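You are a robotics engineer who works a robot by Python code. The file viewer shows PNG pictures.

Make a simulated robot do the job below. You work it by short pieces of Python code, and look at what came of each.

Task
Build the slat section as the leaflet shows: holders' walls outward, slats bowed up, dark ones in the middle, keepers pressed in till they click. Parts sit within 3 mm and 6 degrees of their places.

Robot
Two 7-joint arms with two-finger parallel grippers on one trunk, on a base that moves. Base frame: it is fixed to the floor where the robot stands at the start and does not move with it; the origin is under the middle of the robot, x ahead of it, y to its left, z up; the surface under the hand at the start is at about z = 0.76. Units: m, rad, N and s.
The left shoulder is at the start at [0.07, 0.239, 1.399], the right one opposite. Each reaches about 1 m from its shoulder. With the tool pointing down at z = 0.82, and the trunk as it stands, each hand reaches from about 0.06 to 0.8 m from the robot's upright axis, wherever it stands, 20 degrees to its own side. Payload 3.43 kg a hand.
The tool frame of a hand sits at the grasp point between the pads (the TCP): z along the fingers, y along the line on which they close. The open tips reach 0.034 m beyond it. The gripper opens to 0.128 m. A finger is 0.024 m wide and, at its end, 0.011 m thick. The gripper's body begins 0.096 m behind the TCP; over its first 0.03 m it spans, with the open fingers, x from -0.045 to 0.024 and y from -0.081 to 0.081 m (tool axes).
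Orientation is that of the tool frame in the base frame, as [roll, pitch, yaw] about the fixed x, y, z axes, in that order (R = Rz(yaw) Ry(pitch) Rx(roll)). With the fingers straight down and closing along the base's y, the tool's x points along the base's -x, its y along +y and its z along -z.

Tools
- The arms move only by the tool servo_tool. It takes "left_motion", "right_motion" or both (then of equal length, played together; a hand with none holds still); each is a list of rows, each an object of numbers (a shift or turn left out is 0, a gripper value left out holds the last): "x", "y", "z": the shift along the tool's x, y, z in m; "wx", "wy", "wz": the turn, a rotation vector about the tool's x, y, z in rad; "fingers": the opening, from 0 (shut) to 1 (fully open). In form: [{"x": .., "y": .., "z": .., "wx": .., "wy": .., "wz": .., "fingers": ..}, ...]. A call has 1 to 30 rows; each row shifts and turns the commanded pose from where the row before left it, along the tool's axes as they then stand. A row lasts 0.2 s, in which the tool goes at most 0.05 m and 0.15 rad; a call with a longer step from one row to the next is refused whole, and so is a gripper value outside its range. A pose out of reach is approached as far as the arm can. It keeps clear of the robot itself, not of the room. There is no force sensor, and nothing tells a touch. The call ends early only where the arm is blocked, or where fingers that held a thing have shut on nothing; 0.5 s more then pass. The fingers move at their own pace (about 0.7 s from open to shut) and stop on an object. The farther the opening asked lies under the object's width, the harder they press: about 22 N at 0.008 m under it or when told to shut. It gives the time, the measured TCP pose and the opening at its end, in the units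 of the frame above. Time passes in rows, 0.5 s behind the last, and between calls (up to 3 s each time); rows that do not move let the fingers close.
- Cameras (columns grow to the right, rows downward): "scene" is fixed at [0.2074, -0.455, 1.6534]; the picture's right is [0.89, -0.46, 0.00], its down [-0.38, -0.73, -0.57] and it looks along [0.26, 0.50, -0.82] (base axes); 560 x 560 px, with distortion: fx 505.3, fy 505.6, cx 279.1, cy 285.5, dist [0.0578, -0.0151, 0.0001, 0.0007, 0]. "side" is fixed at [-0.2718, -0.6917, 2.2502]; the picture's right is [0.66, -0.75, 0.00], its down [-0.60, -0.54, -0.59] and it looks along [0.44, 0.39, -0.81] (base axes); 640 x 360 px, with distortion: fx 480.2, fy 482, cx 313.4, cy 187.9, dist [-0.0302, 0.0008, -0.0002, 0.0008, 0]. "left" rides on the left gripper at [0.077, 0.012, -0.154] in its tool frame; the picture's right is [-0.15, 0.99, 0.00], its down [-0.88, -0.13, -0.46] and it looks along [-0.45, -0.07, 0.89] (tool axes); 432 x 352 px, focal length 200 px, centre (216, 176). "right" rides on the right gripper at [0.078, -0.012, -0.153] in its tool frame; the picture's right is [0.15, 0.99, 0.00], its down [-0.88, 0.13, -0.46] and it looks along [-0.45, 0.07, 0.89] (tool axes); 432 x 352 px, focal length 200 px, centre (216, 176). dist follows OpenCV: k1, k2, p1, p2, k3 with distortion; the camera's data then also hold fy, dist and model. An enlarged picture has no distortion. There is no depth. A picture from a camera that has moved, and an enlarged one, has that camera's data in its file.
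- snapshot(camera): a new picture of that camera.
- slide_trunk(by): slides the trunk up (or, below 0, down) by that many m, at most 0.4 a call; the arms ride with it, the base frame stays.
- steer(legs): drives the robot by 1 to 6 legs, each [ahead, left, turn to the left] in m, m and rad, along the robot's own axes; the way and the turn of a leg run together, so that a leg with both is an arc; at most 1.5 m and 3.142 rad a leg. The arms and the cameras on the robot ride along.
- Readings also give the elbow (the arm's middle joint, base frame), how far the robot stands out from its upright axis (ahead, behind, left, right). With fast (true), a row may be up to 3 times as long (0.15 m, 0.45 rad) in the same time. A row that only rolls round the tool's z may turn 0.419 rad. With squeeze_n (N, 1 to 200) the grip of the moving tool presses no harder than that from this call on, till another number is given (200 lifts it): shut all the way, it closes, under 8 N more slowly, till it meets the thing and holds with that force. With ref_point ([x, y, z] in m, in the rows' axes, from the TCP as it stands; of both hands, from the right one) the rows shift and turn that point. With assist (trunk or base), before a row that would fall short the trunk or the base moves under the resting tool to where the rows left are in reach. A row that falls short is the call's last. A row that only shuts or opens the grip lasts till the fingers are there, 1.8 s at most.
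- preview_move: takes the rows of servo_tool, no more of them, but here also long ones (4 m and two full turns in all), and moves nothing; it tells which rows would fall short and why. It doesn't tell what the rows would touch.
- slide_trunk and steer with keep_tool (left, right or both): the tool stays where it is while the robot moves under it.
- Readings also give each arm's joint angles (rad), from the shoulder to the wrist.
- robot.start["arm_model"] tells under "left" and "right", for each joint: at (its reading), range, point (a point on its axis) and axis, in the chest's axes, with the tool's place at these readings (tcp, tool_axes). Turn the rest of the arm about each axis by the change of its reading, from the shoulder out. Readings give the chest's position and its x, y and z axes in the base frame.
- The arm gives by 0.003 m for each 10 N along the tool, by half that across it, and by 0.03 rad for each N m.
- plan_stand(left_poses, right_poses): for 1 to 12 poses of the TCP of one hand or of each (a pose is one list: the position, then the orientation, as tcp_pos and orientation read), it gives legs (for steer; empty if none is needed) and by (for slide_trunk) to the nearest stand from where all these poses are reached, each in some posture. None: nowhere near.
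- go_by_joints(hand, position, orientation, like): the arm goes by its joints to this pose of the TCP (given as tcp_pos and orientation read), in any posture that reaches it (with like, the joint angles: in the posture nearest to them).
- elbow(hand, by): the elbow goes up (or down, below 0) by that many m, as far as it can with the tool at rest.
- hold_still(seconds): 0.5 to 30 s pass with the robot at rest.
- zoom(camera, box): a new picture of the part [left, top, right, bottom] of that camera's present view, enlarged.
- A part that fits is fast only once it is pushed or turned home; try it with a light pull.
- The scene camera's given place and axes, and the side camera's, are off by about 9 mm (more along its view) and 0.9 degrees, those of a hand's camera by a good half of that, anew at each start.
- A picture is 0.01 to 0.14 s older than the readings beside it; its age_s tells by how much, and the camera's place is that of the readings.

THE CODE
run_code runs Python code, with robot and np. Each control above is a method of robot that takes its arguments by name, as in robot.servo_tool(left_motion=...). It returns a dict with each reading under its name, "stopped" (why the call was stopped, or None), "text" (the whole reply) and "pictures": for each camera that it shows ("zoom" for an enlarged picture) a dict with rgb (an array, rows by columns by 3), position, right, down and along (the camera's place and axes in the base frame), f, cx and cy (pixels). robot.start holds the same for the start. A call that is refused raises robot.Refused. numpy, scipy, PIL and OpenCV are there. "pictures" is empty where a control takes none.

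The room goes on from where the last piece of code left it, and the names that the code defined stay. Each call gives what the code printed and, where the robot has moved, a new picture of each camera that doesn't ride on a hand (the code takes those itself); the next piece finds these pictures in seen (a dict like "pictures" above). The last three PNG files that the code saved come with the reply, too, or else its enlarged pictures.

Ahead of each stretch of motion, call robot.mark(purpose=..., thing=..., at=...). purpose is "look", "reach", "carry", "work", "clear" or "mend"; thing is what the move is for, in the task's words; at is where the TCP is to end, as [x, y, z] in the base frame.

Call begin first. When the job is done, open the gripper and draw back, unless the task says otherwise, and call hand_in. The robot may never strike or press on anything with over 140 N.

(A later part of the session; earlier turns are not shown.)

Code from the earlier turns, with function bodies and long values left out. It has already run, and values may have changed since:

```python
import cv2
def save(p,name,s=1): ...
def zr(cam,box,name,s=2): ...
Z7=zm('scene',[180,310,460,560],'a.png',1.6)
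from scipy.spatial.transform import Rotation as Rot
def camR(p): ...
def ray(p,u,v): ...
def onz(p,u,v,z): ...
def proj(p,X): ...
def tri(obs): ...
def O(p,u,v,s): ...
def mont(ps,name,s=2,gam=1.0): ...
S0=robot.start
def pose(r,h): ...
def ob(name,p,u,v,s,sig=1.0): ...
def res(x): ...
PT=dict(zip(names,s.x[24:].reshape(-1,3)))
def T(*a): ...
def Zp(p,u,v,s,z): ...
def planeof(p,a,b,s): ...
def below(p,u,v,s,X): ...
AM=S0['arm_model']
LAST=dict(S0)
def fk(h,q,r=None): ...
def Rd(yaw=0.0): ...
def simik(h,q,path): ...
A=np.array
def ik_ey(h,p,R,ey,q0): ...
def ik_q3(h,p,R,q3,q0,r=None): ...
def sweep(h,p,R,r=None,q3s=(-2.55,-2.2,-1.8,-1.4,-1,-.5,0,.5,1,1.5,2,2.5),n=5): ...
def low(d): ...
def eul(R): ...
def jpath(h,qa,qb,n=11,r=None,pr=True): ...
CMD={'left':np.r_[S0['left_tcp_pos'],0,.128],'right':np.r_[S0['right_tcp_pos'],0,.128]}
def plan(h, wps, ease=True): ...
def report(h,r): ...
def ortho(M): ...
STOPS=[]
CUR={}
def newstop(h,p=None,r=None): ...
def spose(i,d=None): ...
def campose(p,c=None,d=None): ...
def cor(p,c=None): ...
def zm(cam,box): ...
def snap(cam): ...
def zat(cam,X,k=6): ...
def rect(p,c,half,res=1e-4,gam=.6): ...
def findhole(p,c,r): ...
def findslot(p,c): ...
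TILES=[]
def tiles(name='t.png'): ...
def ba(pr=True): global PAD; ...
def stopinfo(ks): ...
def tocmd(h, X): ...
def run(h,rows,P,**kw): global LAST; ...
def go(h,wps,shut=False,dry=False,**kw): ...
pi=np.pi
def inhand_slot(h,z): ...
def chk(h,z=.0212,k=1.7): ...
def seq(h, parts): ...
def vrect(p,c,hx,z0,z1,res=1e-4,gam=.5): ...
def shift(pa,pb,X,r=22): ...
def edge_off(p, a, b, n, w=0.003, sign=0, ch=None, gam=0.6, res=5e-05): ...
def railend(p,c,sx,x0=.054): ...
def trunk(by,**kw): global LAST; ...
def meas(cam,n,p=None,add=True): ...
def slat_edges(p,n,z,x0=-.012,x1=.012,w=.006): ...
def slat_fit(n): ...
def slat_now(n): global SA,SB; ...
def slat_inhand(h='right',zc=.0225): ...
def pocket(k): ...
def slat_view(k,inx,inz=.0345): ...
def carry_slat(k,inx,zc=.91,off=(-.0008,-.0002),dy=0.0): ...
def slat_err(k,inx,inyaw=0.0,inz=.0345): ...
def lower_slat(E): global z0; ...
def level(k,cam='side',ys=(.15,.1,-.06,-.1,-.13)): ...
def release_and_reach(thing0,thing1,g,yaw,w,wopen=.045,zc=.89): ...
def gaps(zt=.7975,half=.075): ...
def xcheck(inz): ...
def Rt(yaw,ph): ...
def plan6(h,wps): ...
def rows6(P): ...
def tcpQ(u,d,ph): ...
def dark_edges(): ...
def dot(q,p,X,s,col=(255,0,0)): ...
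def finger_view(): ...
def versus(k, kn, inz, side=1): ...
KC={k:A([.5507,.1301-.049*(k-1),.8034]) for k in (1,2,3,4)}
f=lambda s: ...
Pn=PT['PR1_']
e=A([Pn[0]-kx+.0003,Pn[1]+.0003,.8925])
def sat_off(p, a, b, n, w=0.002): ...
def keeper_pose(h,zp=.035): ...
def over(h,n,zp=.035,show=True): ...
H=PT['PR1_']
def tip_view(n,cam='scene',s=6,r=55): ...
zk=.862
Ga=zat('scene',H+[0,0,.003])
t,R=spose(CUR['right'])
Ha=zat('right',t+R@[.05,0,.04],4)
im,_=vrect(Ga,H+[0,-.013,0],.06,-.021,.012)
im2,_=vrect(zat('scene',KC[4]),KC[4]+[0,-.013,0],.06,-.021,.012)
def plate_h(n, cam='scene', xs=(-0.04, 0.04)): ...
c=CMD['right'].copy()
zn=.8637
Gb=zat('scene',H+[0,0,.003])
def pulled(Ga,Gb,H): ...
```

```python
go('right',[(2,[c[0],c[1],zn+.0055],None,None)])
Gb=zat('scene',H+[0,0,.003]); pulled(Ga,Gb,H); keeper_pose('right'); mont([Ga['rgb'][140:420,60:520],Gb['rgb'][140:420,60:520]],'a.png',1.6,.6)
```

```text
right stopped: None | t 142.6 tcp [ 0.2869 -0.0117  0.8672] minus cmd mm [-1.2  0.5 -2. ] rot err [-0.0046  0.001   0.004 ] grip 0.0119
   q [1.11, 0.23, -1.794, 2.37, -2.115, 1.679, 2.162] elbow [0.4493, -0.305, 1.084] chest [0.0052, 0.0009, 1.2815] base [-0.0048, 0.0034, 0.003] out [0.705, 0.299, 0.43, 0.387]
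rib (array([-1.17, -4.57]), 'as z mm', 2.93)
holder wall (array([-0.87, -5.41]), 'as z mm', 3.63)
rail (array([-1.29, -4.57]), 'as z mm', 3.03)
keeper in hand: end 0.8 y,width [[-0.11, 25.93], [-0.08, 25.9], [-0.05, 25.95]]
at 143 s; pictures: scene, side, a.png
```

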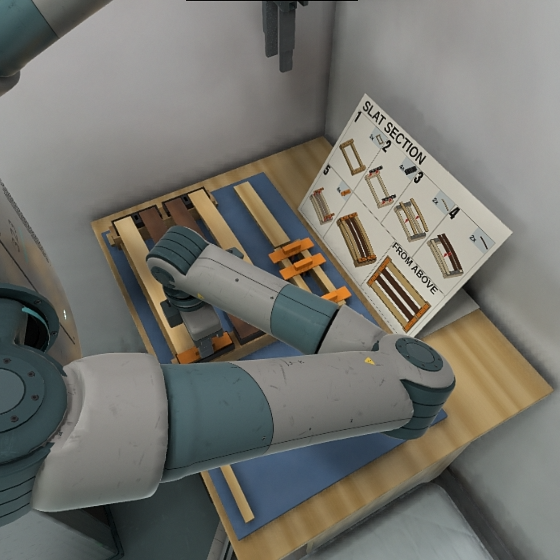

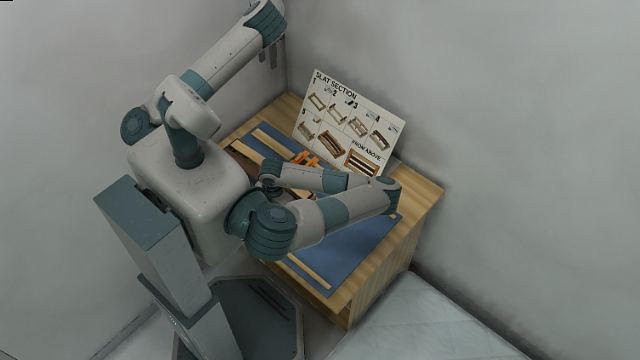

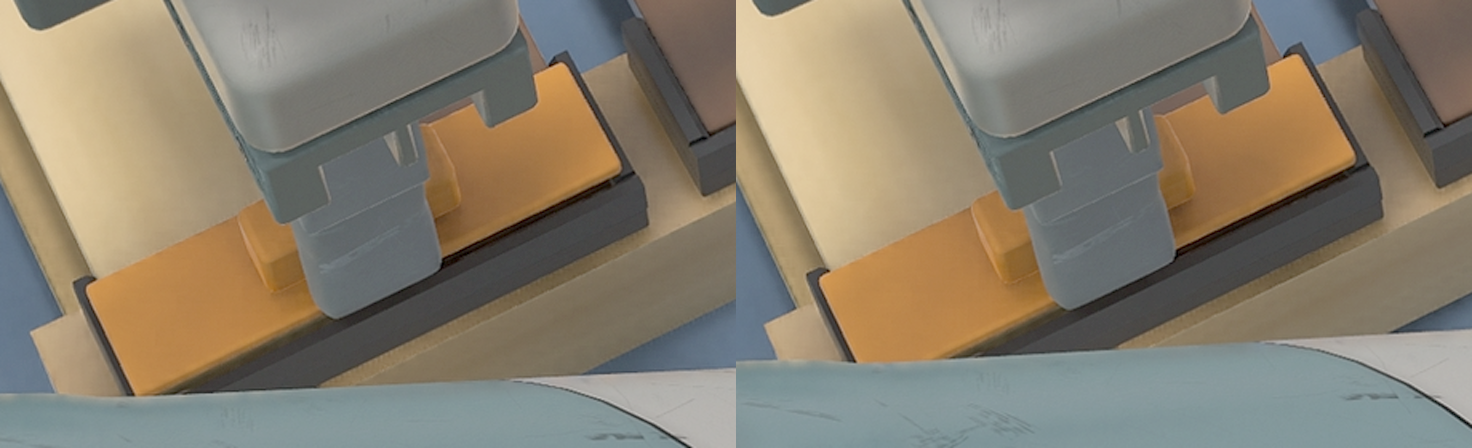

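```python
c=CMD['right'].copy()
robot.mark(purpose='clear',thing='keeper',at=[c[0],c[1],.89])
run('right',*seq('right',[[(3,[c[0],c[1],zn-.0005],None,None)],.028,[(2,[c[0]+.002,c[1],.889],None,None)]]))
g=KC[4]+[.0006,0,.0351]
robot.mark(purpose='reach',thing='keeper',at=list(g))
go('right',[(4,[.42,-.015,.895],-pi,None),(4,[g[0]-.003,g[1],.872],None,None),(4,g,None,None)],shut=True)
t,R=spose(CUR['right']); print(t[2]-.8034); kx,ky,_=keeper_pose('right'); kx-=.00035
for n in ('PR4_','PL1_','PL4_'): meas('scene',n,add=False)
plate_h('PR1_'); TILES.clear()
assert .0105<LAST['right_grip_width']<.0128
c=CMD['right'].copy(); Pn=PT['PR4_']; e=A([Pn[0]-kx+.0005,Pn[1]+.0003,.8905])
robot.mark(purpose='carry',thing='keeper',at=[Pn[0],Pn[1],.863])
go('right',[(3,[c[0],c[1],.882],-pi,None),(3,[.50,-.015,.906],None,None),(4,[e[0]+.003,e[1],.902],None,None),(2,e,None,None)])
over('right','PR4_'); TV=tip_view('PR4_'); mont([zat('scene',Pn,5)],'c.png',1,.6)
```

```text
right stopped: None | t 145.1 tcp [ 0.2892 -0.0107  0.8887] minus cmd mm [-0.9  1.5 -0.3] rot err [-0.0016  0.005   0.002 ] grip 0.0278
   q [1.136, 0.225, -1.751, 2.396, -2.059, 1.702, 2.178] elbow [0.4521, -0.3028, 1.1003] chest [0.005, 0.0007, 1.2815] base [-0.0048, 0.0034, 0.003] out [0.705, 0.299, 0.43, 0.383]
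right stopped: None | t 148.4 tcp [ 0.5504 -0.0152  0.8383] minus cmd mm [-0.9  1.7 -0.2] rot err [ 0.0006  0.006  -0.    ] grip 0.0252
   q [1.229, 0.305, -1.663, 1.672, -1.92, 1.417, 1.408] elbow [0.4608, -0.3367, 1.139] chest [0.0052, 0.0002, 1.2823] base [-0.0048, 0.0034, 0.003] out [0.705, 0.299, 0.43, 0.403]
0.03434621973763119
keeper in hand: end -0.23 y,width [[-0.03, 26.15], [-0.03, 26.0], [0.0, 26.0]]
scene PR4_ [ 0.3  -0.25] [6.6, 14.7, 0.176] 
scene PL1_ [ 0.  -0.3] [6.6, 14.6, 0.162] 
scene PL4_ [0.35 0.2 ] [6.7, 14.6, 0.161] 
PR1_ plate top over holder, mm [np.float64(1.72), np.float64(2.63)]
Traceback (most recent call last):
  File "code81", line 11, in <module>
    assert .0105<LAST['right_grip_width']<.0128
           ^^^^^^^^^^^^^^^^^^^^^^^^^^^^^^^^^^^^
AssertionError
at 148 s; pictures: scene, side, 602_zoom.png, 603_zoom.png, 604_zoom.png
```

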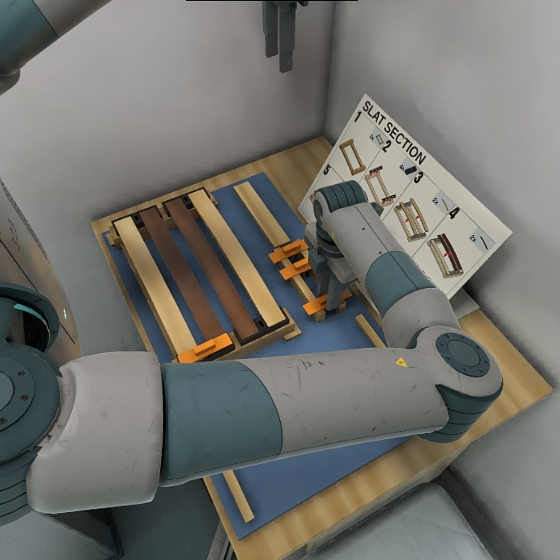

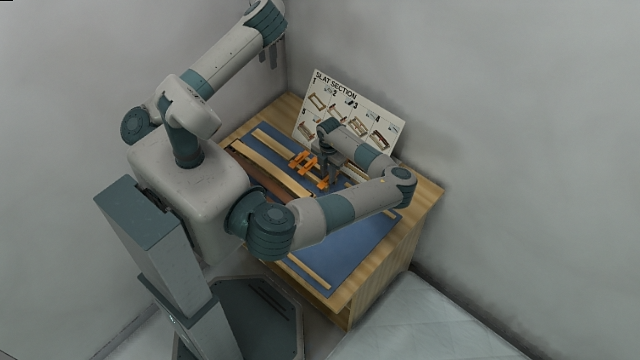

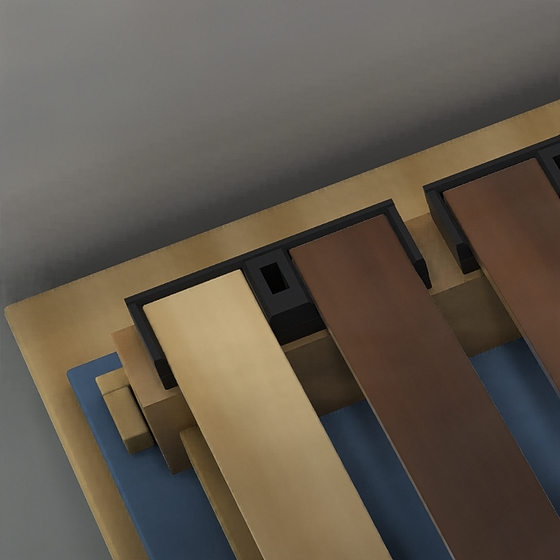

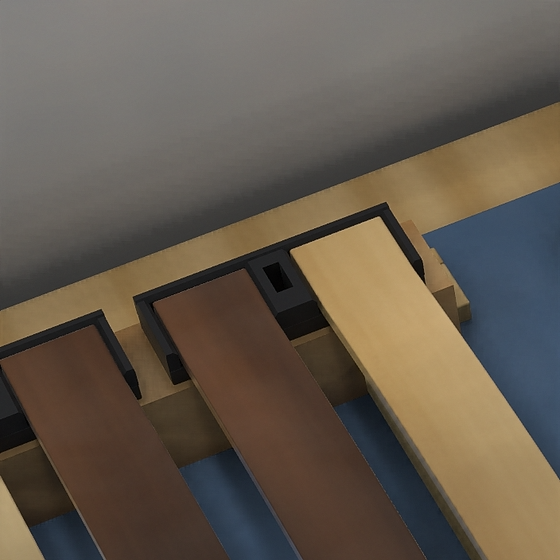

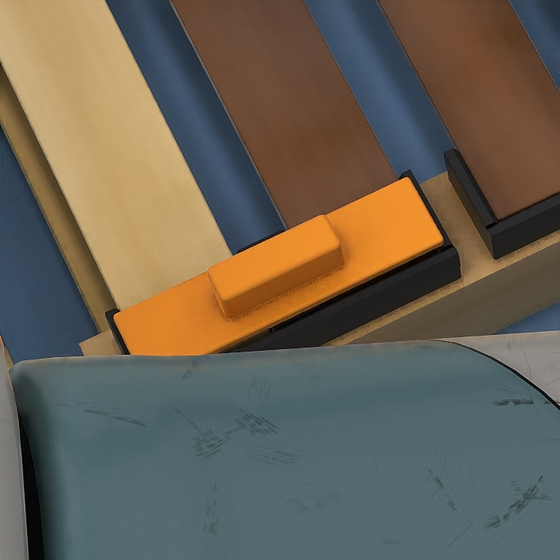

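```python
c=CMD['right'].copy()
robot.mark(purpose='mend',thing='keeper',at=[c[0],c[1],c[2]+.002])
run('right',*seq('right',[.029,[(2,c[:3]+[0,0,.002],None,None)],0.0]))
t,R=spose(CUR['right']); print(t[2]-.8034); ZP=.036; kx,ky,_=keeper_pose('right',ZP); kx-=.00035
assert .0105<LAST['right_grip_width']<.0128
c=CMD['right'].copy(); Pn=PT['PR4_']+[.0003,-.0002,0]; e=A([Pn[0]-kx+.0005,Pn[1]-.0003,.893])
robot.mark(purpose='carry',thing='keeper',at=[Pn[0],Pn[1],.863])
go('right',[(3,[c[0],c[1],.884],-pi,None),(3,[.50,-.015,.908],None,None),(4,[e[0]+.003,e[1],.904],None,None),(2,e,None,None)])
over('right','PR4_',ZP); TV=tip_view('PR4_'); mont([zat('scene',Pn,5)],'c.png',1,.6)
```

```text
right stopped: None | t 149.8 tcp [ 0.55   -0.0158  0.8394] minus cmd mm [-1.3  1.1 -1.1] rot err [-0.0016  0.006   0.001 ] grip 0.0122
   q [1.23, 0.305, -1.662, 1.674, -1.916, 1.419, 1.408] elbow [0.4624, -0.335, 1.1404] chest [0.0051, 0.0001, 1.2823] base [-0.0048, 0.0034, 0.003] out [0.705, 0.299, 0.43, 0.403]
0.03627855163618221
keeper in hand: end 0.15 y,width [[0.18, 26.1], [0.11, 25.98], [0.06, 25.93]]
right stopped: None | t 152.7 tcp [ 0.4031 -0.0131  0.8925] minus cmd mm [-1.9  0.1 -0.5] rot err [ 0.0016  0.005  -0.    ] grip 0.0122
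   q [1.236, 0.323, -1.676, 2.154, -1.95, 1.573, 1.847] elbow [0.4629, -0.3476, 1.1425] chest [0.0061, 0.0006, 1.2807] base [-0.0048, 0.0034, 0.003] out [0.705, 0.299, 0.43, 0.413]
keeper in hand: end 0.1 y,width [[0.1, 25.9], [0.06, 25.88], [0.03, 25.9]]
tip-slot mm (nominal in hand) [-0.35 -0.17  3.81]
at 153 s; pictures: scene, side, a.png, b.png, c.png
```

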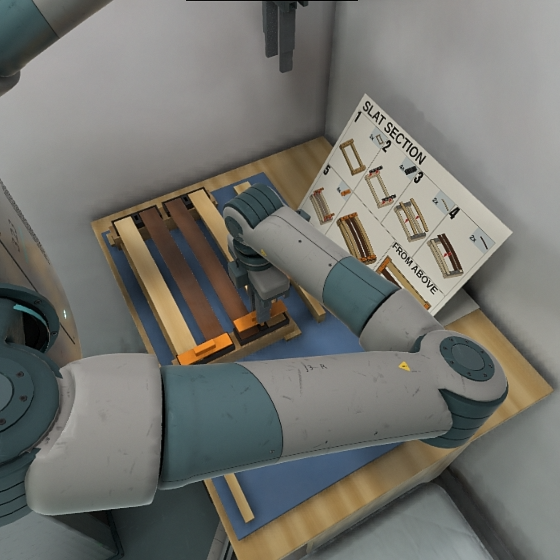

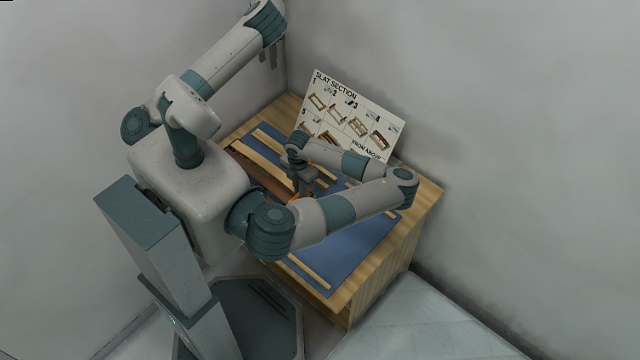

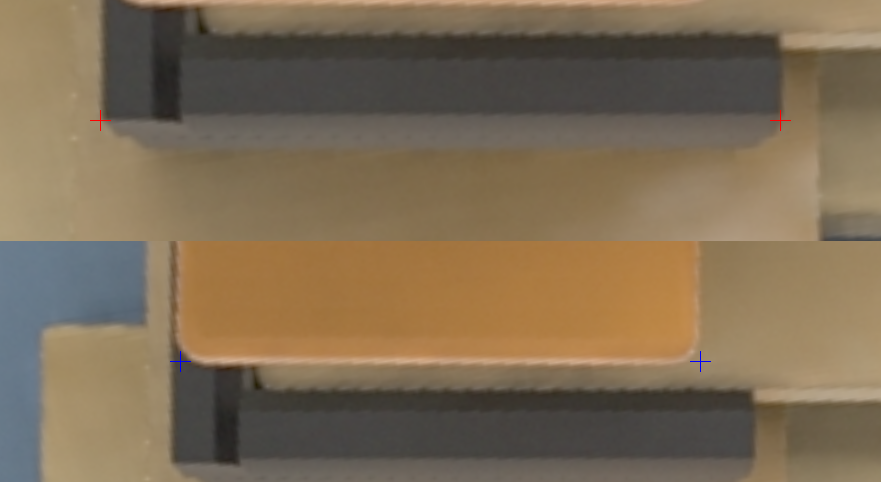

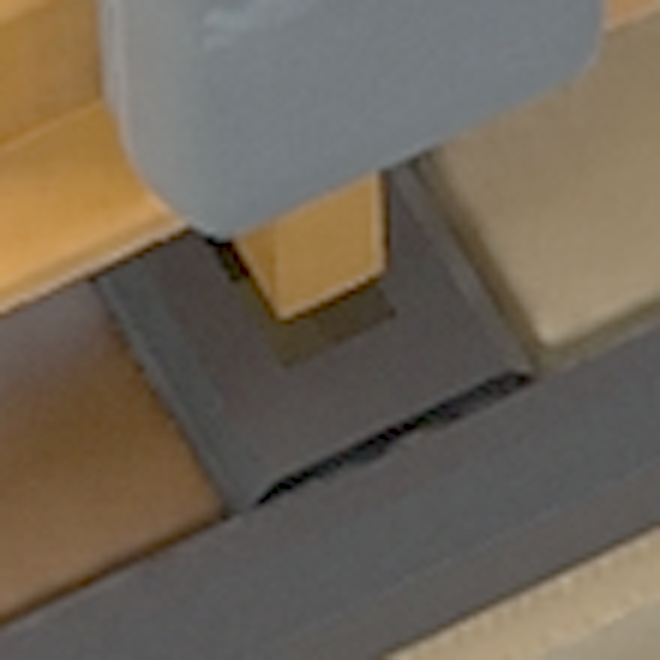

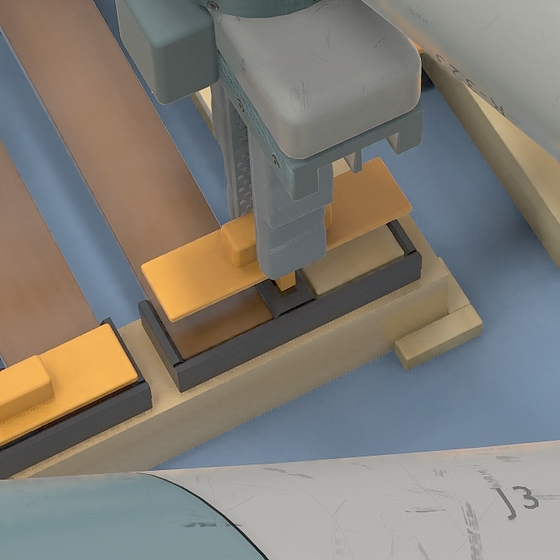

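```python
H=PT['PR4_']; p,u0,v0=TV
d=Zp(p,333+6*u0,297+6*v0,6,H[2]+.0038)-Zp(p,340+6*u0,341+6*v0,6,H[2]); print(d*1e3)
def insert(h,n,dx,dy,hgt):
    c=CMD[h].copy(); H=PT[n]; za=spose(CUR[h])[0][2]
    robot.mark(purpose='work',thing='keeper',at=[H[0],H[1],.864])
    go(h,[(2,c[:3]+[dx,dy,-hgt+.0015],None,None),(3,c[:3]+[dx,dy,-hgt-.0045],None,None)])
    went=za-spose(CUR[h])[0][2]-hgt; print('entered mm',went*1e3); return went>.0028
def press(h,zk=.862):
    c=CMD[h].copy(); go(h,[(3,[c[0],c[1],zk+.002],None,None),(5,[c[0],c[1],zk-.012],None,None)])
if insert('right','PR4_',(.00043-d[0])/2,.0002,.0038):
    press('right'); Ga=zat('scene',H+[0,0,.003]); plate_h('PR4_'); mont([Ga],'a.png',1.3,.6)
else: TV=tip_view('PR4_')
```

```text
[0.0042 0.5377 3.8   ]
right stopped: None | t 154.0 tcp [ 0.4048 -0.0118  0.8845] minus cmd mm [-0.4  1.2 -0.2] rot err [-0.0026  0.006  -0.002 ] grip 0.0122
   q [1.223, 0.323, -1.684, 2.14, -1.967, 1.566, 1.838] elbow [0.4584, -0.3458, 1.1355] chest [0.0061, 0.0006, 1.2807] base [-0.0048, 0.0034, 0.003] out [0.705, 0.299, 0.43, 0.413]
entered mm 4.728945884630379
right stopped: None | t 155.8 tcp [ 0.4043 -0.0127  0.8641] minus cmd mm [-0.9  0.3 14.1] rot err [-0.0006 -0.001  -0.    ] grip 0.0122
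   q [1.199, 0.321, -1.716, 2.108, -2.007, 1.536, 1.82] elbow [0.4547, -0.342, 1.1293] chest [0.0022, -0.0006, 1.2829] base [-0.0049, 0.0033, 0.003] out [0.703, 0.299, 0.429, 0.413]
PR4_ plate top over holder, mm [np.float64(2.4), np.float64(6.37)]
at 156 s; pictures: scene, side, a.png
```

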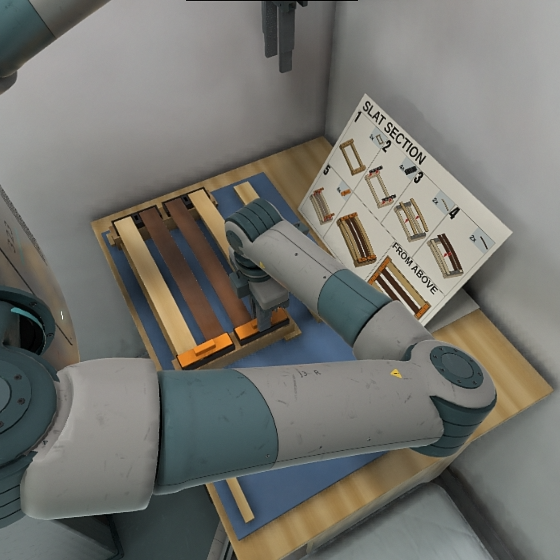

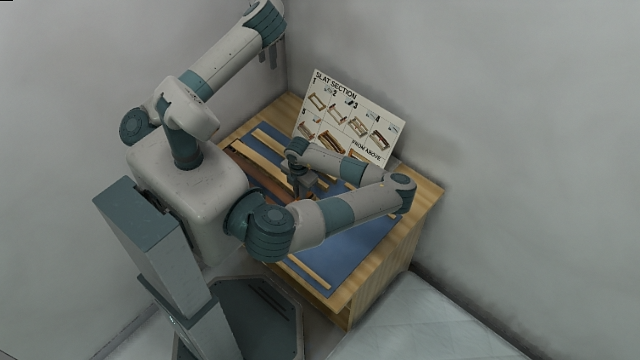

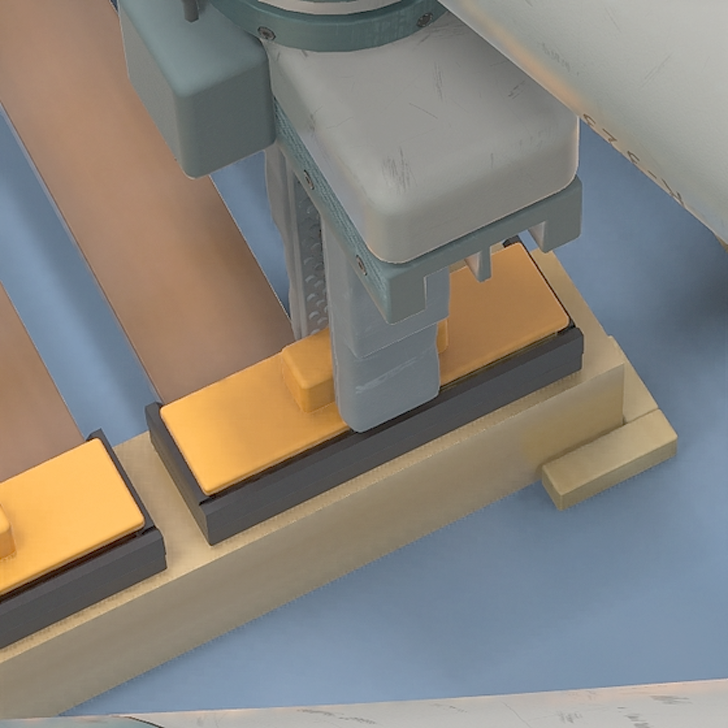

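```python
c=CMD['right'].copy()
go('right',[(4,[c[0],c[1],zn+.005],None,None)])
Gb=zat('scene',H+[0,0,.003])
for nm,X,r in [('rib',H+[-.02,0,.015],12),('holder wall',H+[.052,-.017,-.012],12),('rail',H+[.062,-.02,-.017],10),('other holder',H+[-.064,-.017,-.012],12)]: print(nm,shift(Ga,Gb,X,r))
def stand(bx,by,th,d=0):
    r=dict(S0); Rz=Rot.from_euler('z',th).as_matrix(); r['chest position']=list(Rz@(A(S0['chest position'])-[0,0,d])+[bx,by,0]); r['chest axes']=(Rz@A(S0['chest axes']).T).T; return r
def margin(p,yaw,r):
    lo,hi=A(AM['left']['range']).T; best=(-1,None,None)
    for q3 in (2.1,2.2,2.3,2.4,2.45,2.5,2.55):
        q,e,er=ik_q3('left',A(p),Rd(yaw),q3,A([1.5,-.2,2.4,1.8,1.9,.8,1.5+yaw]),r)
        if er<1e-3:
            m=np.minimum(q-lo,hi-q).min()
            if m>best[0]: best=(m,q,e)
    return best
for st in [(0,0,-.35,0),(0,0,-.42,0),(0,0,-.5,0),(-.04,0,-.42,0),(-.04,0,-.42,.12),(-.08,0,-.42,.12),(-.1,-.04,-.35,.12)]:
    r=stand(*st); print(st,[round(float(margin(p,0,r)[0]),2) for p in [(.551,.081,.84),(.551,.081,.91),(.551,.13,.84),(.47,.22,.92),(.42,.22,.92),(.404,.357,.91),(.288,.357,.91),(.288,.357,.85)]])
ZBs=zm('side',[100,200,384,360]); mont([ZBs],'a.png',1.8,.7); mont([zm('scene',[0,330,330,560])],'b.png',1.3,.6)
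```

```text
right stopped: None | t 156.9 tcp [ 0.4047 -0.0126  0.8643] minus cmd mm [-0.5  0.4 -4.4] rot err [ 0.0016  0.001  -0.    ] grip 0.0121
   q [1.199, 0.323, -1.714, 2.119, -2.009, 1.541, 1.829] elbow [0.4593, -0.3435, 1.1256] chest [0.0059, -0.0004, 1.2818] base [-0.0048, 0.0035, 0.003] out [0.705, 0.299, 0.43, 0.413]
rib None
holder wall (array([0.02, 0.  ]), 'as z mm', -0.0)
rail (array([0.44, 0.21]), 'as z mm', -0.12)
other holder (array([-0.01, -0.13]), 'as z mm', 0.08)
(0, 0, -0.35, 0) [-1.0, -1.0, 0.03, 0.12, 0.08, 0.25, 0.05, 0.2]
(0, 0, -0.42, 0) [0.02, 0.01, 0.07, 0.17, 0.13, 0.23, 0.05, 0.2]
(0, 0, -0.5, 0) [0.07, 0.06, 0.12, 0.2, 0.11, 0.23, 0.06, 0.2]
(-0.04, 0, -0.42, 0) [0.06, 0.04, 0.12, 0.17, 0.17, 0.32, 0.1, 0.25]
(-0.04, 0, -0.42, 0.12) [0.02, 0.02, 0.1, 0.18, 0.04, 0.13, -1.0, -1.0]
(-0.08, 0, -0.42, 0.12) [0.07, 0.07, 0.12, 0.2, 0.15, 0.23, -1.0, 0.05]
(-0.1, -0.04, -0.35, 0.12) [0.08, 0.07, 0.15, 0.23, 0.2, 0.36, 0.08, 0.16]
at 157 s; pictures: scene, side, a.png, b.png
```

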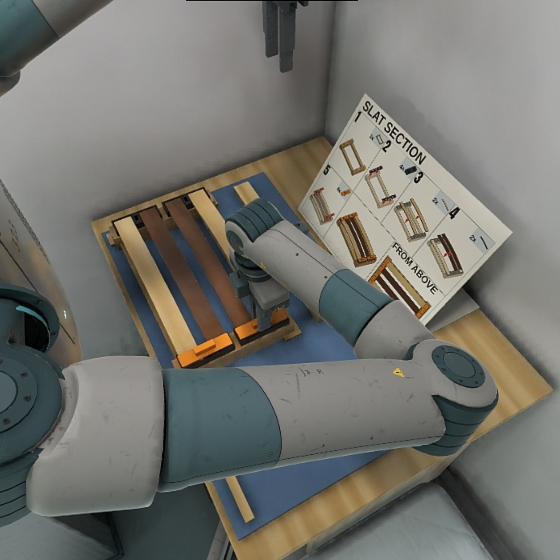

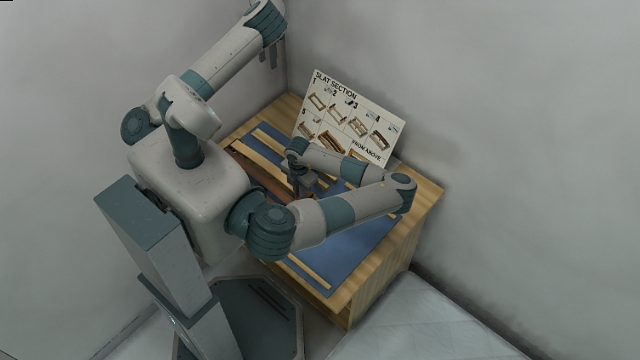

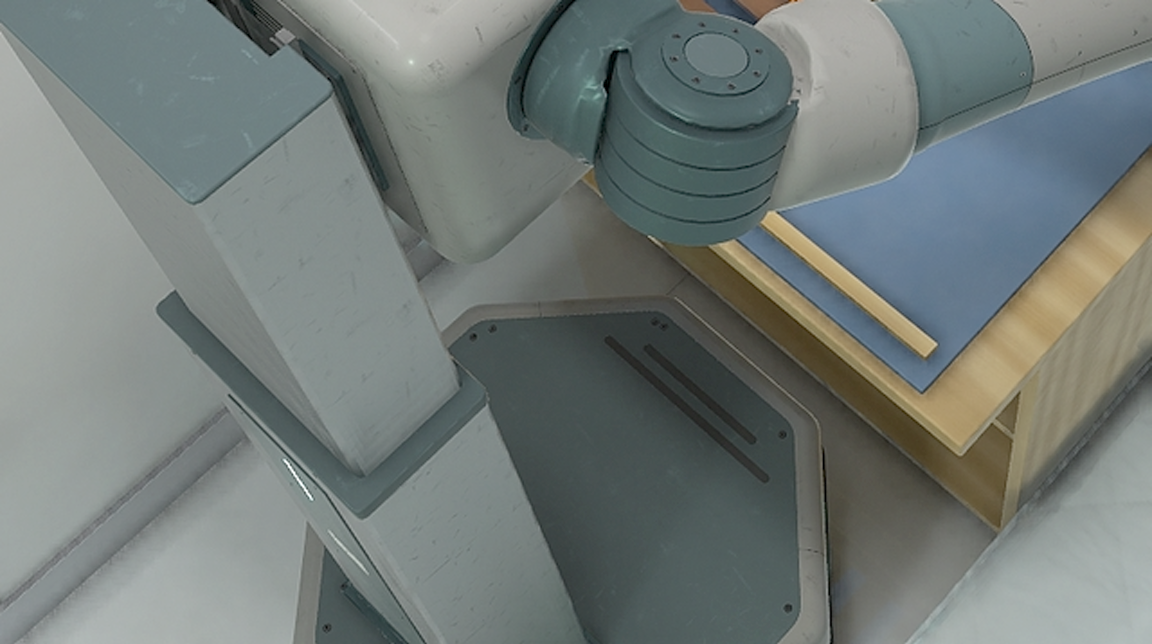

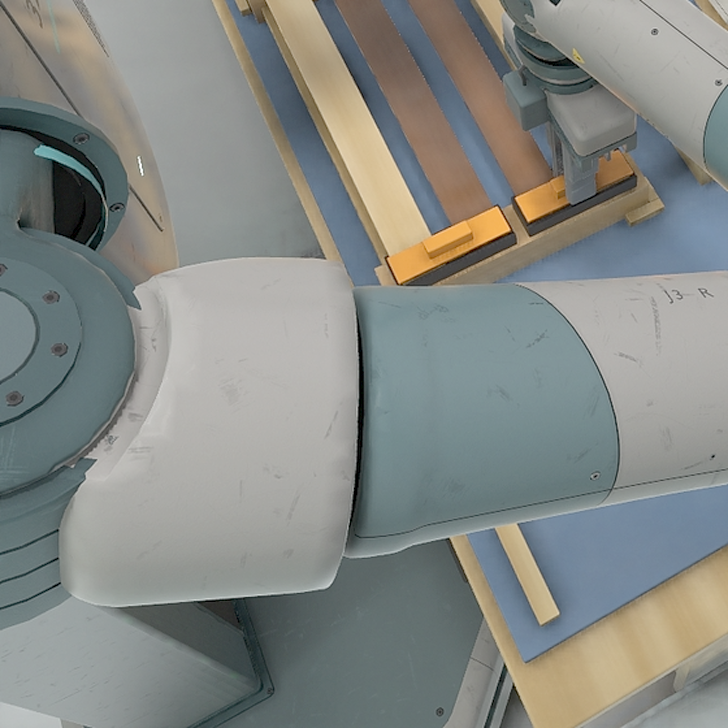

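```python
print('panel foot',Zp(ZBs,1000,530,1.8,0),'base corners',[Zp(ZBs,*uv,1.8,z).round(3) for z in (.1,.2,.3) for uv in ((675,297),(820,420))])
for z in (.2,.35,.5): print('mattress edge at z',z,Zp(ZBs,995,540,1.8,z).round(3),Zp(ZBs,912,640,1.8,z).round(3))
p=zm('side',[0,0,640,360]); q=cv2.resize(p['rgb'],None,fx=2,fy=2)
for a in np.linspace(0,2*pi,60):
    dot(q,p,[-.04+.33*np.cos(a),.33*np.sin(a),.2],2); dot(q,p,[-.12+.33*np.cos(a),.33*np.sin(a),.2],2,(0,255,0))
mont([q],'a.png',1,.7)
for st in [(-.04,0,-.45,0),(-.04,0,-.45,.03),(-.12,0,-.42,.12)]:
    r=stand(*st); print(st,[round(float(margin(p_,0,r)[0]),2) for p_ in [(.551,.081,.84),(.551,.081,.91),(.551,.13,.84),(.47,.22,.92),(.42,.22,.92),(.404,.357,.91),(.288,.357,.91),(.288,.357,.85)]], margin((.288,.357,.89),0,r)[1:])
```

```text
panel foot [ 0.3858 -0.2987  0.    ] base corners [array([0.315, 0.163, 0.1  ]), array([ 0.317, -0.076,  0.1  ]), array([0.288, 0.123, 0.2  ]), array([ 0.289, -0.104,  0.2  ]), array([0.26 , 0.083, 0.3  ]), array([ 0.262, -0.133,  0.3  ])]
mattress edge at z 0.2 [ 0.315 -0.337  0.2  ] [ 0.176 -0.339  0.2  ]
mattress edge at z 0.35 [ 0.272 -0.363  0.35 ] [ 0.143 -0.365  0.35 ]
mattress edge at z 0.5 [ 0.229 -0.389  0.5  ] [ 0.11  -0.391  0.5  ]
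(-0.04, 0, -0.45, 0) [0.07, 0.07, 0.13, 0.18, 0.17, 0.31, 0.1, 0.25] (array([1.1206, 0.1367, 2.4   , 2.3642, 2.4241, 1.4401, 0.835 ]), array([0.4941, 0.0977, 1.1943]))
(-0.04, 0, -0.45, 0.03) [0.07, 0.06, 0.12, 0.19, 0.16, 0.26, 0.04, 0.17] (array([1.2196, 0.2152, 2.4   , 2.4315, 2.3691, 1.4058, 0.7256]), array([0.5185, 0.1223, 1.2044]))
(-0.12, 0, -0.42, 0.12) [0.11, 0.1, 0.17, 0.23, 0.2, 0.34, 0.04, 0.13] (array([1.4804, 0.0861, 2.1   , 2.4423, 2.0397, 1.3176, 0.9481]), array([0.4523, 0.0784, 1.2247]))
at 157 s; pictures: a.png
```

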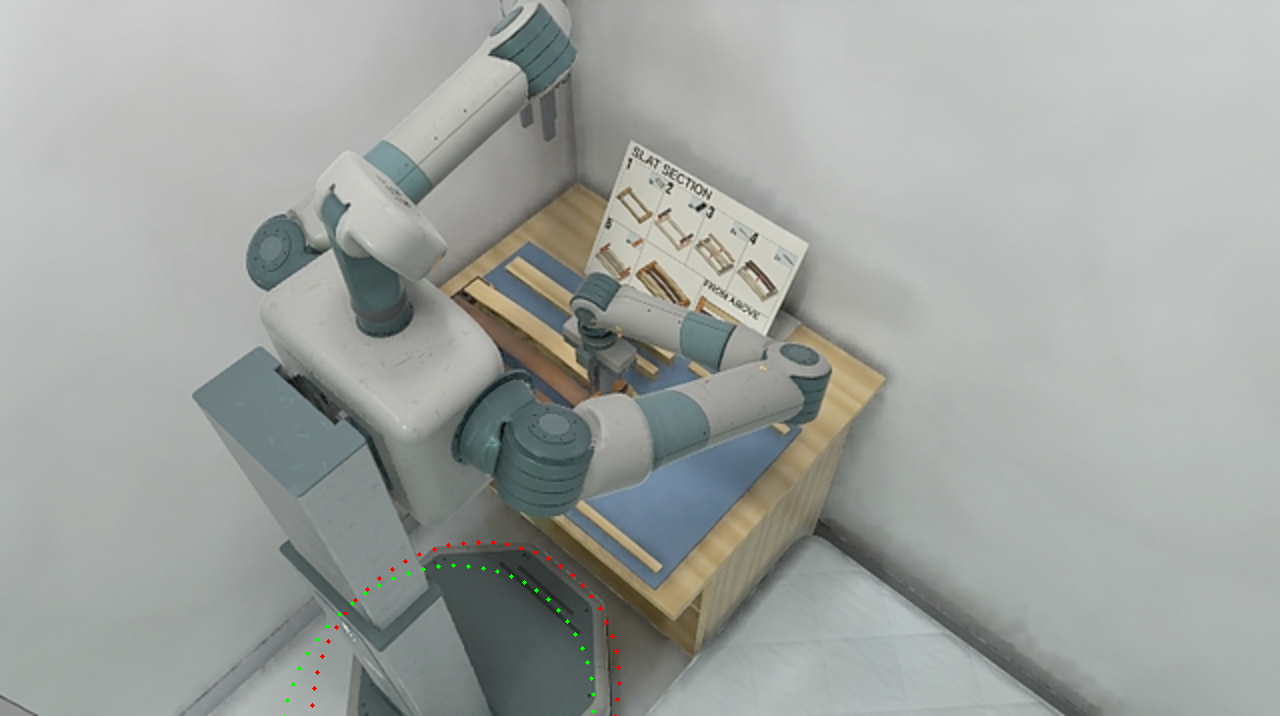

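```python
pb=zm('scene',[280,440,480,560]); mont([pb],'a.png',1.3,.6)
c=CMD['right'].copy(); e=[.43,-.17,.92]
robot.mark(purpose='clear',thing='keeper',at=e)
run('right',*seq('right',[[(2,[c[0],c[1],zn],None,None)],.028,[(2,[c[0],c[1]-.001,.889],None,None),(6,e,None,None)]]))
plate_h('PR4_'); plate_h('PR1_')
for z in (.3,.4,.5): print(z,Zp(Z7,560,745,1.6,z),Zp(Z7,700,660,1.6,z))
mont([zat('scene',(PT['PR1_']+PT['PR4_'])/2,3.6)],'b.png',1.5,.7)
```

```text
right stopped: None | t 159.8 tcp [ 0.4287 -0.1701  0.9195] minus cmd mm [-1.3 -0.1 -0.5] rot err [-0.0006  0.003   0.    ] grip 0.0281
   q [1.314, 0.74, -1.672, 2.297, -1.897, 1.496, 1.578] elbow [0.3961, -0.5016, 1.1938] chest [0.006, -0.0005, 1.2826] base [-0.0048, 0.0034, 0.003] out [0.705, 0.299, 0.429, 0.577]
PR4_ plate top over holder, mm [np.float64(2.81), np.float64(2.72)]
PR1_ plate top over holder, mm [np.float64(1.81), np.float64(2.9)]
0.3 [ 0.474  -0.3401  0.3   ] [ 0.6051 -0.3411  0.3   ]
0.4 [ 0.4545 -0.3485  0.4   ] [ 0.576  -0.3494  0.4   ]
0.5 [ 0.435  -0.3569  0.5   ] [ 0.5468 -0.3578  0.5   ]
at 160 s; pictures: scene, side, a.png, b.png
```

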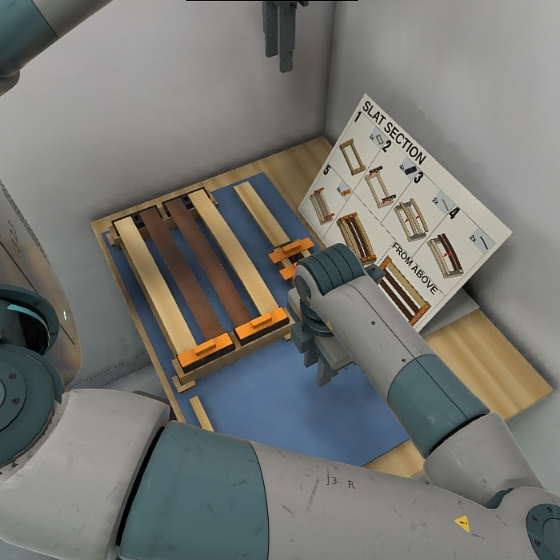

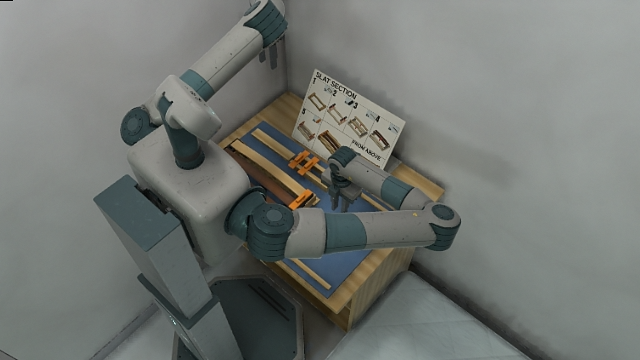

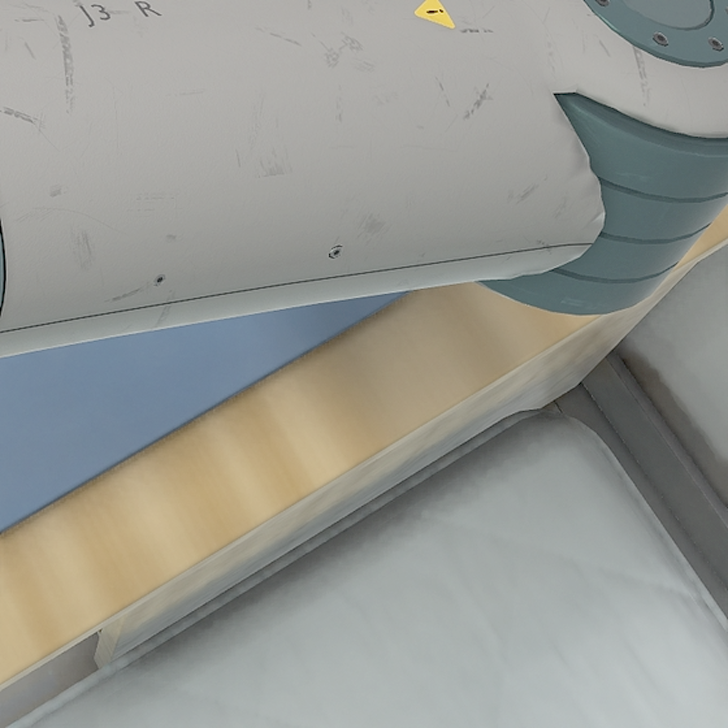

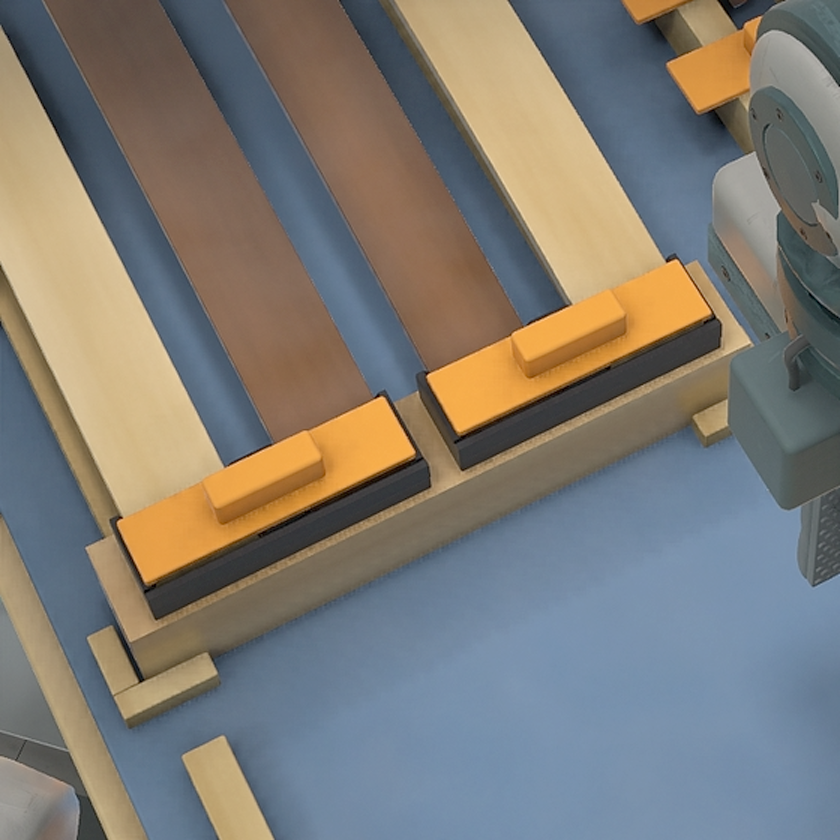

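```python
robot.mark(purpose='reach',thing='keeper',at=list(KC[1]+[0,0,.036]))
r=trunk(.12,keep_tool='left')
r=robot.steer(legs=[[-.055,.015,-.48]]); LAST=r; print(r['text'])
for h in CMD:
    t,R=pose(r,h); old=CMD[h][3]-.48; yaw=old+Rot.from_matrix(R@Rd(old).T).as_rotvec()[2]; newstop(h); CMD[h][:3]=spose(CUR[h])[0]; CMD[h][3]=yaw; STOPS[-1]['cmd']=CMD[h].copy(); stopinfo([CUR[h]]); print(CMD[h])
p=zat('left',(KC[1]+KC[2])/2,4); q=cv2.resize(p['rgb'],None,fx=2,fy=2,interpolation=cv2.INTER_CUBIC)
for k in (1,2):
    for sx in (-1,1):
        for sy in (-1,1): dot(q,p,KC[k]+[sx*.05,sy*.013,0],2,(0,255,0))
mont([q],'a.png',1,.7)
```

```text
left stopped: None | t 162.2 tcp [0.6477 0.3629 1.1107] minus cmd mm [-2.3 -2.1  0.7] rot err [-0.0046 -0.      0.0026] grip 0.0478
   q [1.943, -0.288, 2.337, 1.581, 1.145, 0.958, 2.128] elbow [0.4643, 0.1391, 1.5305] chest [0.0061, -0.0011, 1.4013] base [-0.0048, 0.0034, 0.003] out [0.706, 0.299, 0.429, 0.577]
right stopped: None | t 162.2 tcp [ 0.4285 -0.1705  1.0392] minus cmd mm [-1.5 -0.5 -0.8] rot err [-0.0016  0.003   0.    ] grip 0.0281
   q [1.316, 0.74, -1.672, 2.299, -1.897, 1.497, 1.58] elbow [0.3985, -0.5058, 1.313] chest [0.0061, -0.0011, 1.4013] base [-0.0048, 0.0034, 0.003] out [0.706, 0.299, 0.429, 0.577]
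clock: 164.4
left_tcp_pos: [0.6924, 0.0493, 1.1121]
left_orientation: [3.14, -0.002, 2.663]
left_grip_width: 0.0478
left_joint angles: [1.943, -0.291, 2.335, 1.585, 1.145, 0.958, 2.129]
left_elbow: [0.4289, -0.0649, 1.5314]
right_tcp_pos: [0.2512, -0.3211, 1.0401]
right_orientation: [3.137, 0.002, -0.481]
right_grip_width: 0.0281
right_joint angles: [1.316, 0.74, -1.672, 2.3, -1.895, 1.497, 1.581]
right_elbow: [0.0694, -0.6032, 1.3127]
trunk travel left (down, up): [-0.882, 0.058]
robot x, y, heading: [-0.0476, 0.0251, -0.477]
stands out: [0.705, 0.299, 0.427, 0.578]
chest position: [-0.045, 0.0235, 1.4021]
chest axes: [[0.8868, -0.4622, -0.0039], [0.4622, 0.8868, 0.001], [0.003, -0.0027, 1.0]]
67 left [0.6922 0.0492 1.1123] -cmd [0. 0. 0.] rot-cmd [ 0.0017  0.0009 -0.0005] tcp read [ 0.2  0.1 -0.2] cam read [-0.2 -0.1  0.2] drot [0. 0. 0.]
[ 0.6922  0.0492  1.1123 -0.4786  0.048 ]
68 right [ 0.2515 -0.3221  1.0395] -cmd [0. 0. 0.] rot-cmd [-0.0017  0.0038  0.0008] tcp read [-0.3  1.   0.6] cam read [ 0.3 -1.  -0.6] drot [0. 0. 0.]
[ 0.2515 -0.3221  1.0395 -3.6226  0.028 ]
at 164 s; pictures: scene, side, a.png
```

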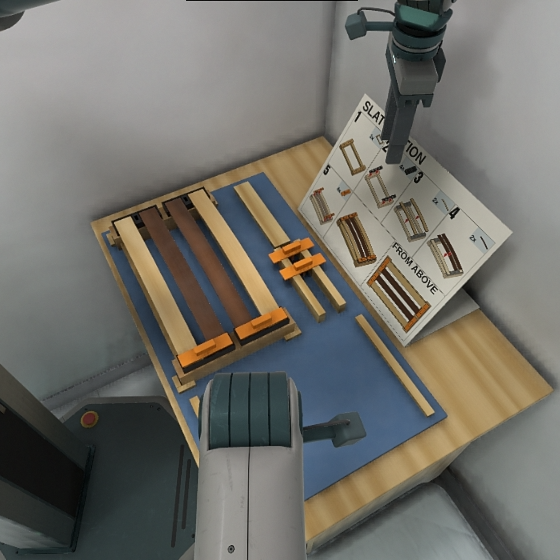

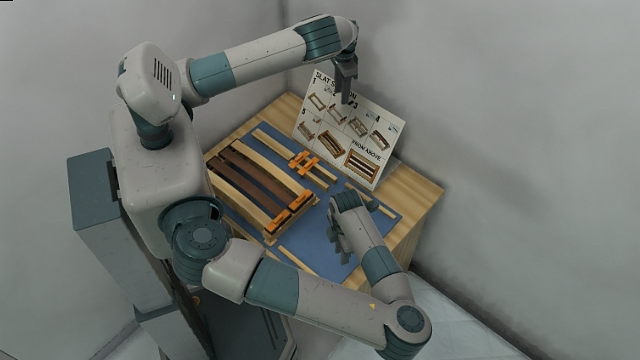

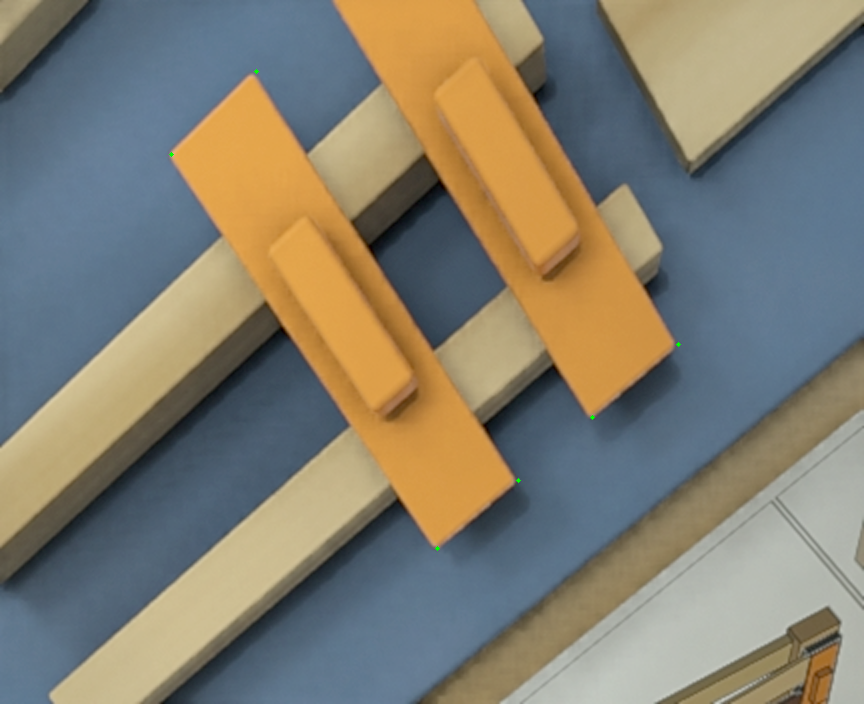

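```python
g=KC[2]+[0,0,.0385]
robot.mark(purpose='reach',thing='keeper',at=list(KC[2]+[0,0,.036]))
go('left',[(5,[.595,.075,.99],-.15,.03),(4,[g[0],g[1],.875],0,.022),(4,g,0,None)])
t,R=spose(CUR['left']); stopinfo([CUR['left']]); print(t[2]-.8034); kx,ky,_=keeper_pose('left',t[2]-.8034)
mont([zat('left',t+R@[0.01,0,.03],2.2)],'a.png',1.5,.7)
```

```text
left stopped: None | t 167.6 tcp [0.5505 0.082  0.8419] minus cmd mm [-0.2  0.9 -0. ] rot err [0.0026 0.003  0.0006] grip 0.0216
   q [1.543, -0.267, 2.569, 1.742, 1.881, 0.595, 1.967] elbow [0.4506, -0.07, 1.3636] chest [-0.0453, 0.0233, 1.4013] base [-0.0476, 0.0252, -0.477] out [0.581, 0.299, 0.394, 0.577]
69 left [0.5509 0.0817 0.8419] -cmd [ 0.2  0.6 -0. ] rot-cmd [0.0037 0.0021 0.0001] tcp read [-0.4  0.3  0. ] cam read [ 0.4 -0.3 -0. ] drot [0. 0. 0.]
0.03849640581220959
keeper in hand: end 0.15 y,width [[-1.0, 25.95], [-1.01, 25.93], [-1.06, 25.83]]
at 168 s; pictures: scene, side, a.png
```

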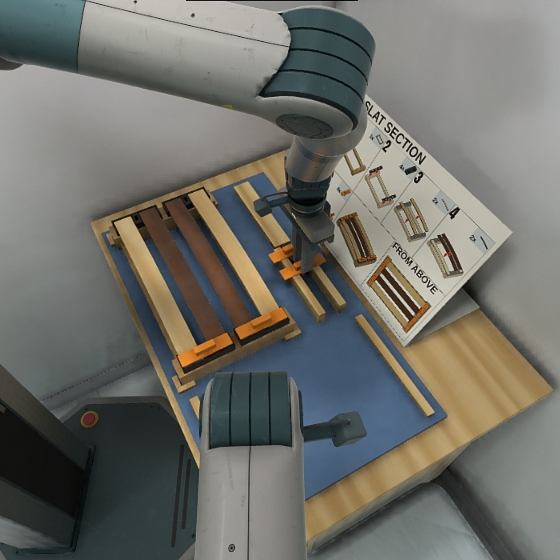

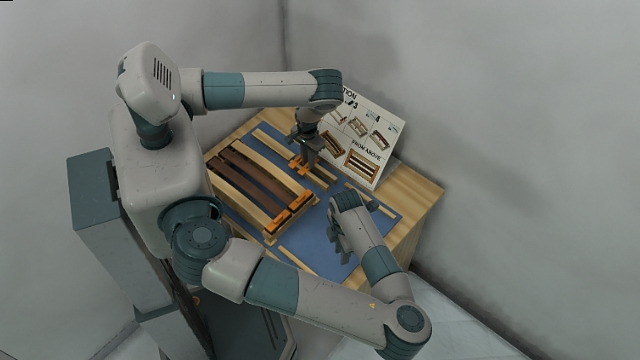

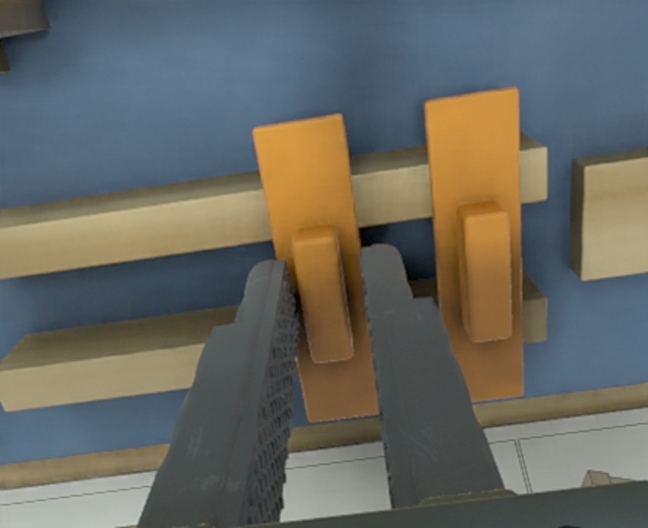

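```python
c=CMD['left'].copy()
go('left',[(1,c[:3]+[.0002,-.001,-.0023],None,None)],shut=True)
t,R=spose(CUR['left']); ZP=t[2]-.8034; print(ZP); RG=R.copy(); kx,ky,_=keeper_pose('left',ZP); kx-=.00035
assert .0105<LAST['left_grip_width']<.0128
PN={n:meas('scene',n,add=False) for n in ('PL1_','PL4_')}; TILES.clear()
c=CMD['left'].copy(); Pn=PN['PL4_']; e=A([Pn[0]+kx,Pn[1]-.0006,.893])
robot.mark(purpose='carry',thing='keeper',at=[Pn[0],Pn[1],.864])
go('left',[(3,[c[0],c[1],.886],0,None),(3,[.525,.135,.912],None,None),(7,[e[0]+.002,e[1]-.004,.906],None,None),(2,e,None,None)])
stopinfo([CUR['left']]); over('left','PL4_',ZP); TV=tip_view('PL4_')
```

```text
left stopped: None | t 168.2 tcp [0.5497 0.0814 0.8409] minus cmd mm [-1.2  1.3  1.3] rot err [0.0026 0.003  0.0006] grip 0.0122
   q [1.541, -0.267, 2.571, 1.737, 1.878, 0.593, 1.972] elbow [0.449, -0.07, 1.3648] chest [-0.0454, 0.0242, 1.403] base [-0.0476, 0.0252, -0.477] out [0.58, 0.299, 0.393, 0.577]
0.03788418596151477
keeper in hand: end -0.0 y,width [[-0.06, 26.08], [-0.06, 26.02], [-0.05, 25.85]]
scene PL1_ [ 0.  -0.2] [6.6, 14.6, 0.161] 
scene PL4_ [0.4 0.5] [6.6, 14.6, 0.156] 
left stopped: None | t 171.8 tcp [0.4026 0.3574 0.8934] minus cmd mm [-1.   0.8  0.4] rot err [0.0026 0.005  0.0006] grip 0.0122
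   q [1.306, 0.073, 2.297, 2.189, 2.236, 1.203, 1.131] elbow [0.5089, 0.0706, 1.2711] chest [-0.0454, 0.0262, 1.4026] base [-0.0476, 0.0252, -0.477] out [0.56, 0.299, 0.571, 0.576]
71 left [0.4039 0.3578 0.8938] -cmd [0.3 1.2 0.8] rot-cmd [0.0028 0.0032 0.0006] tcp read [-1.3 -0.4 -0.4] cam read [1.3 0.4 0.4] drot [0. 0. 0.]
keeper in hand: end -0.08 y,width [[-0.09, 26.03], [-0.1, 26.05], [-0.09, 26.08]]
tip-slot mm (nominal in hand) [0.09 1.26 2.49]
at 172 s; pictures: scene, side, a.png, b.png
```

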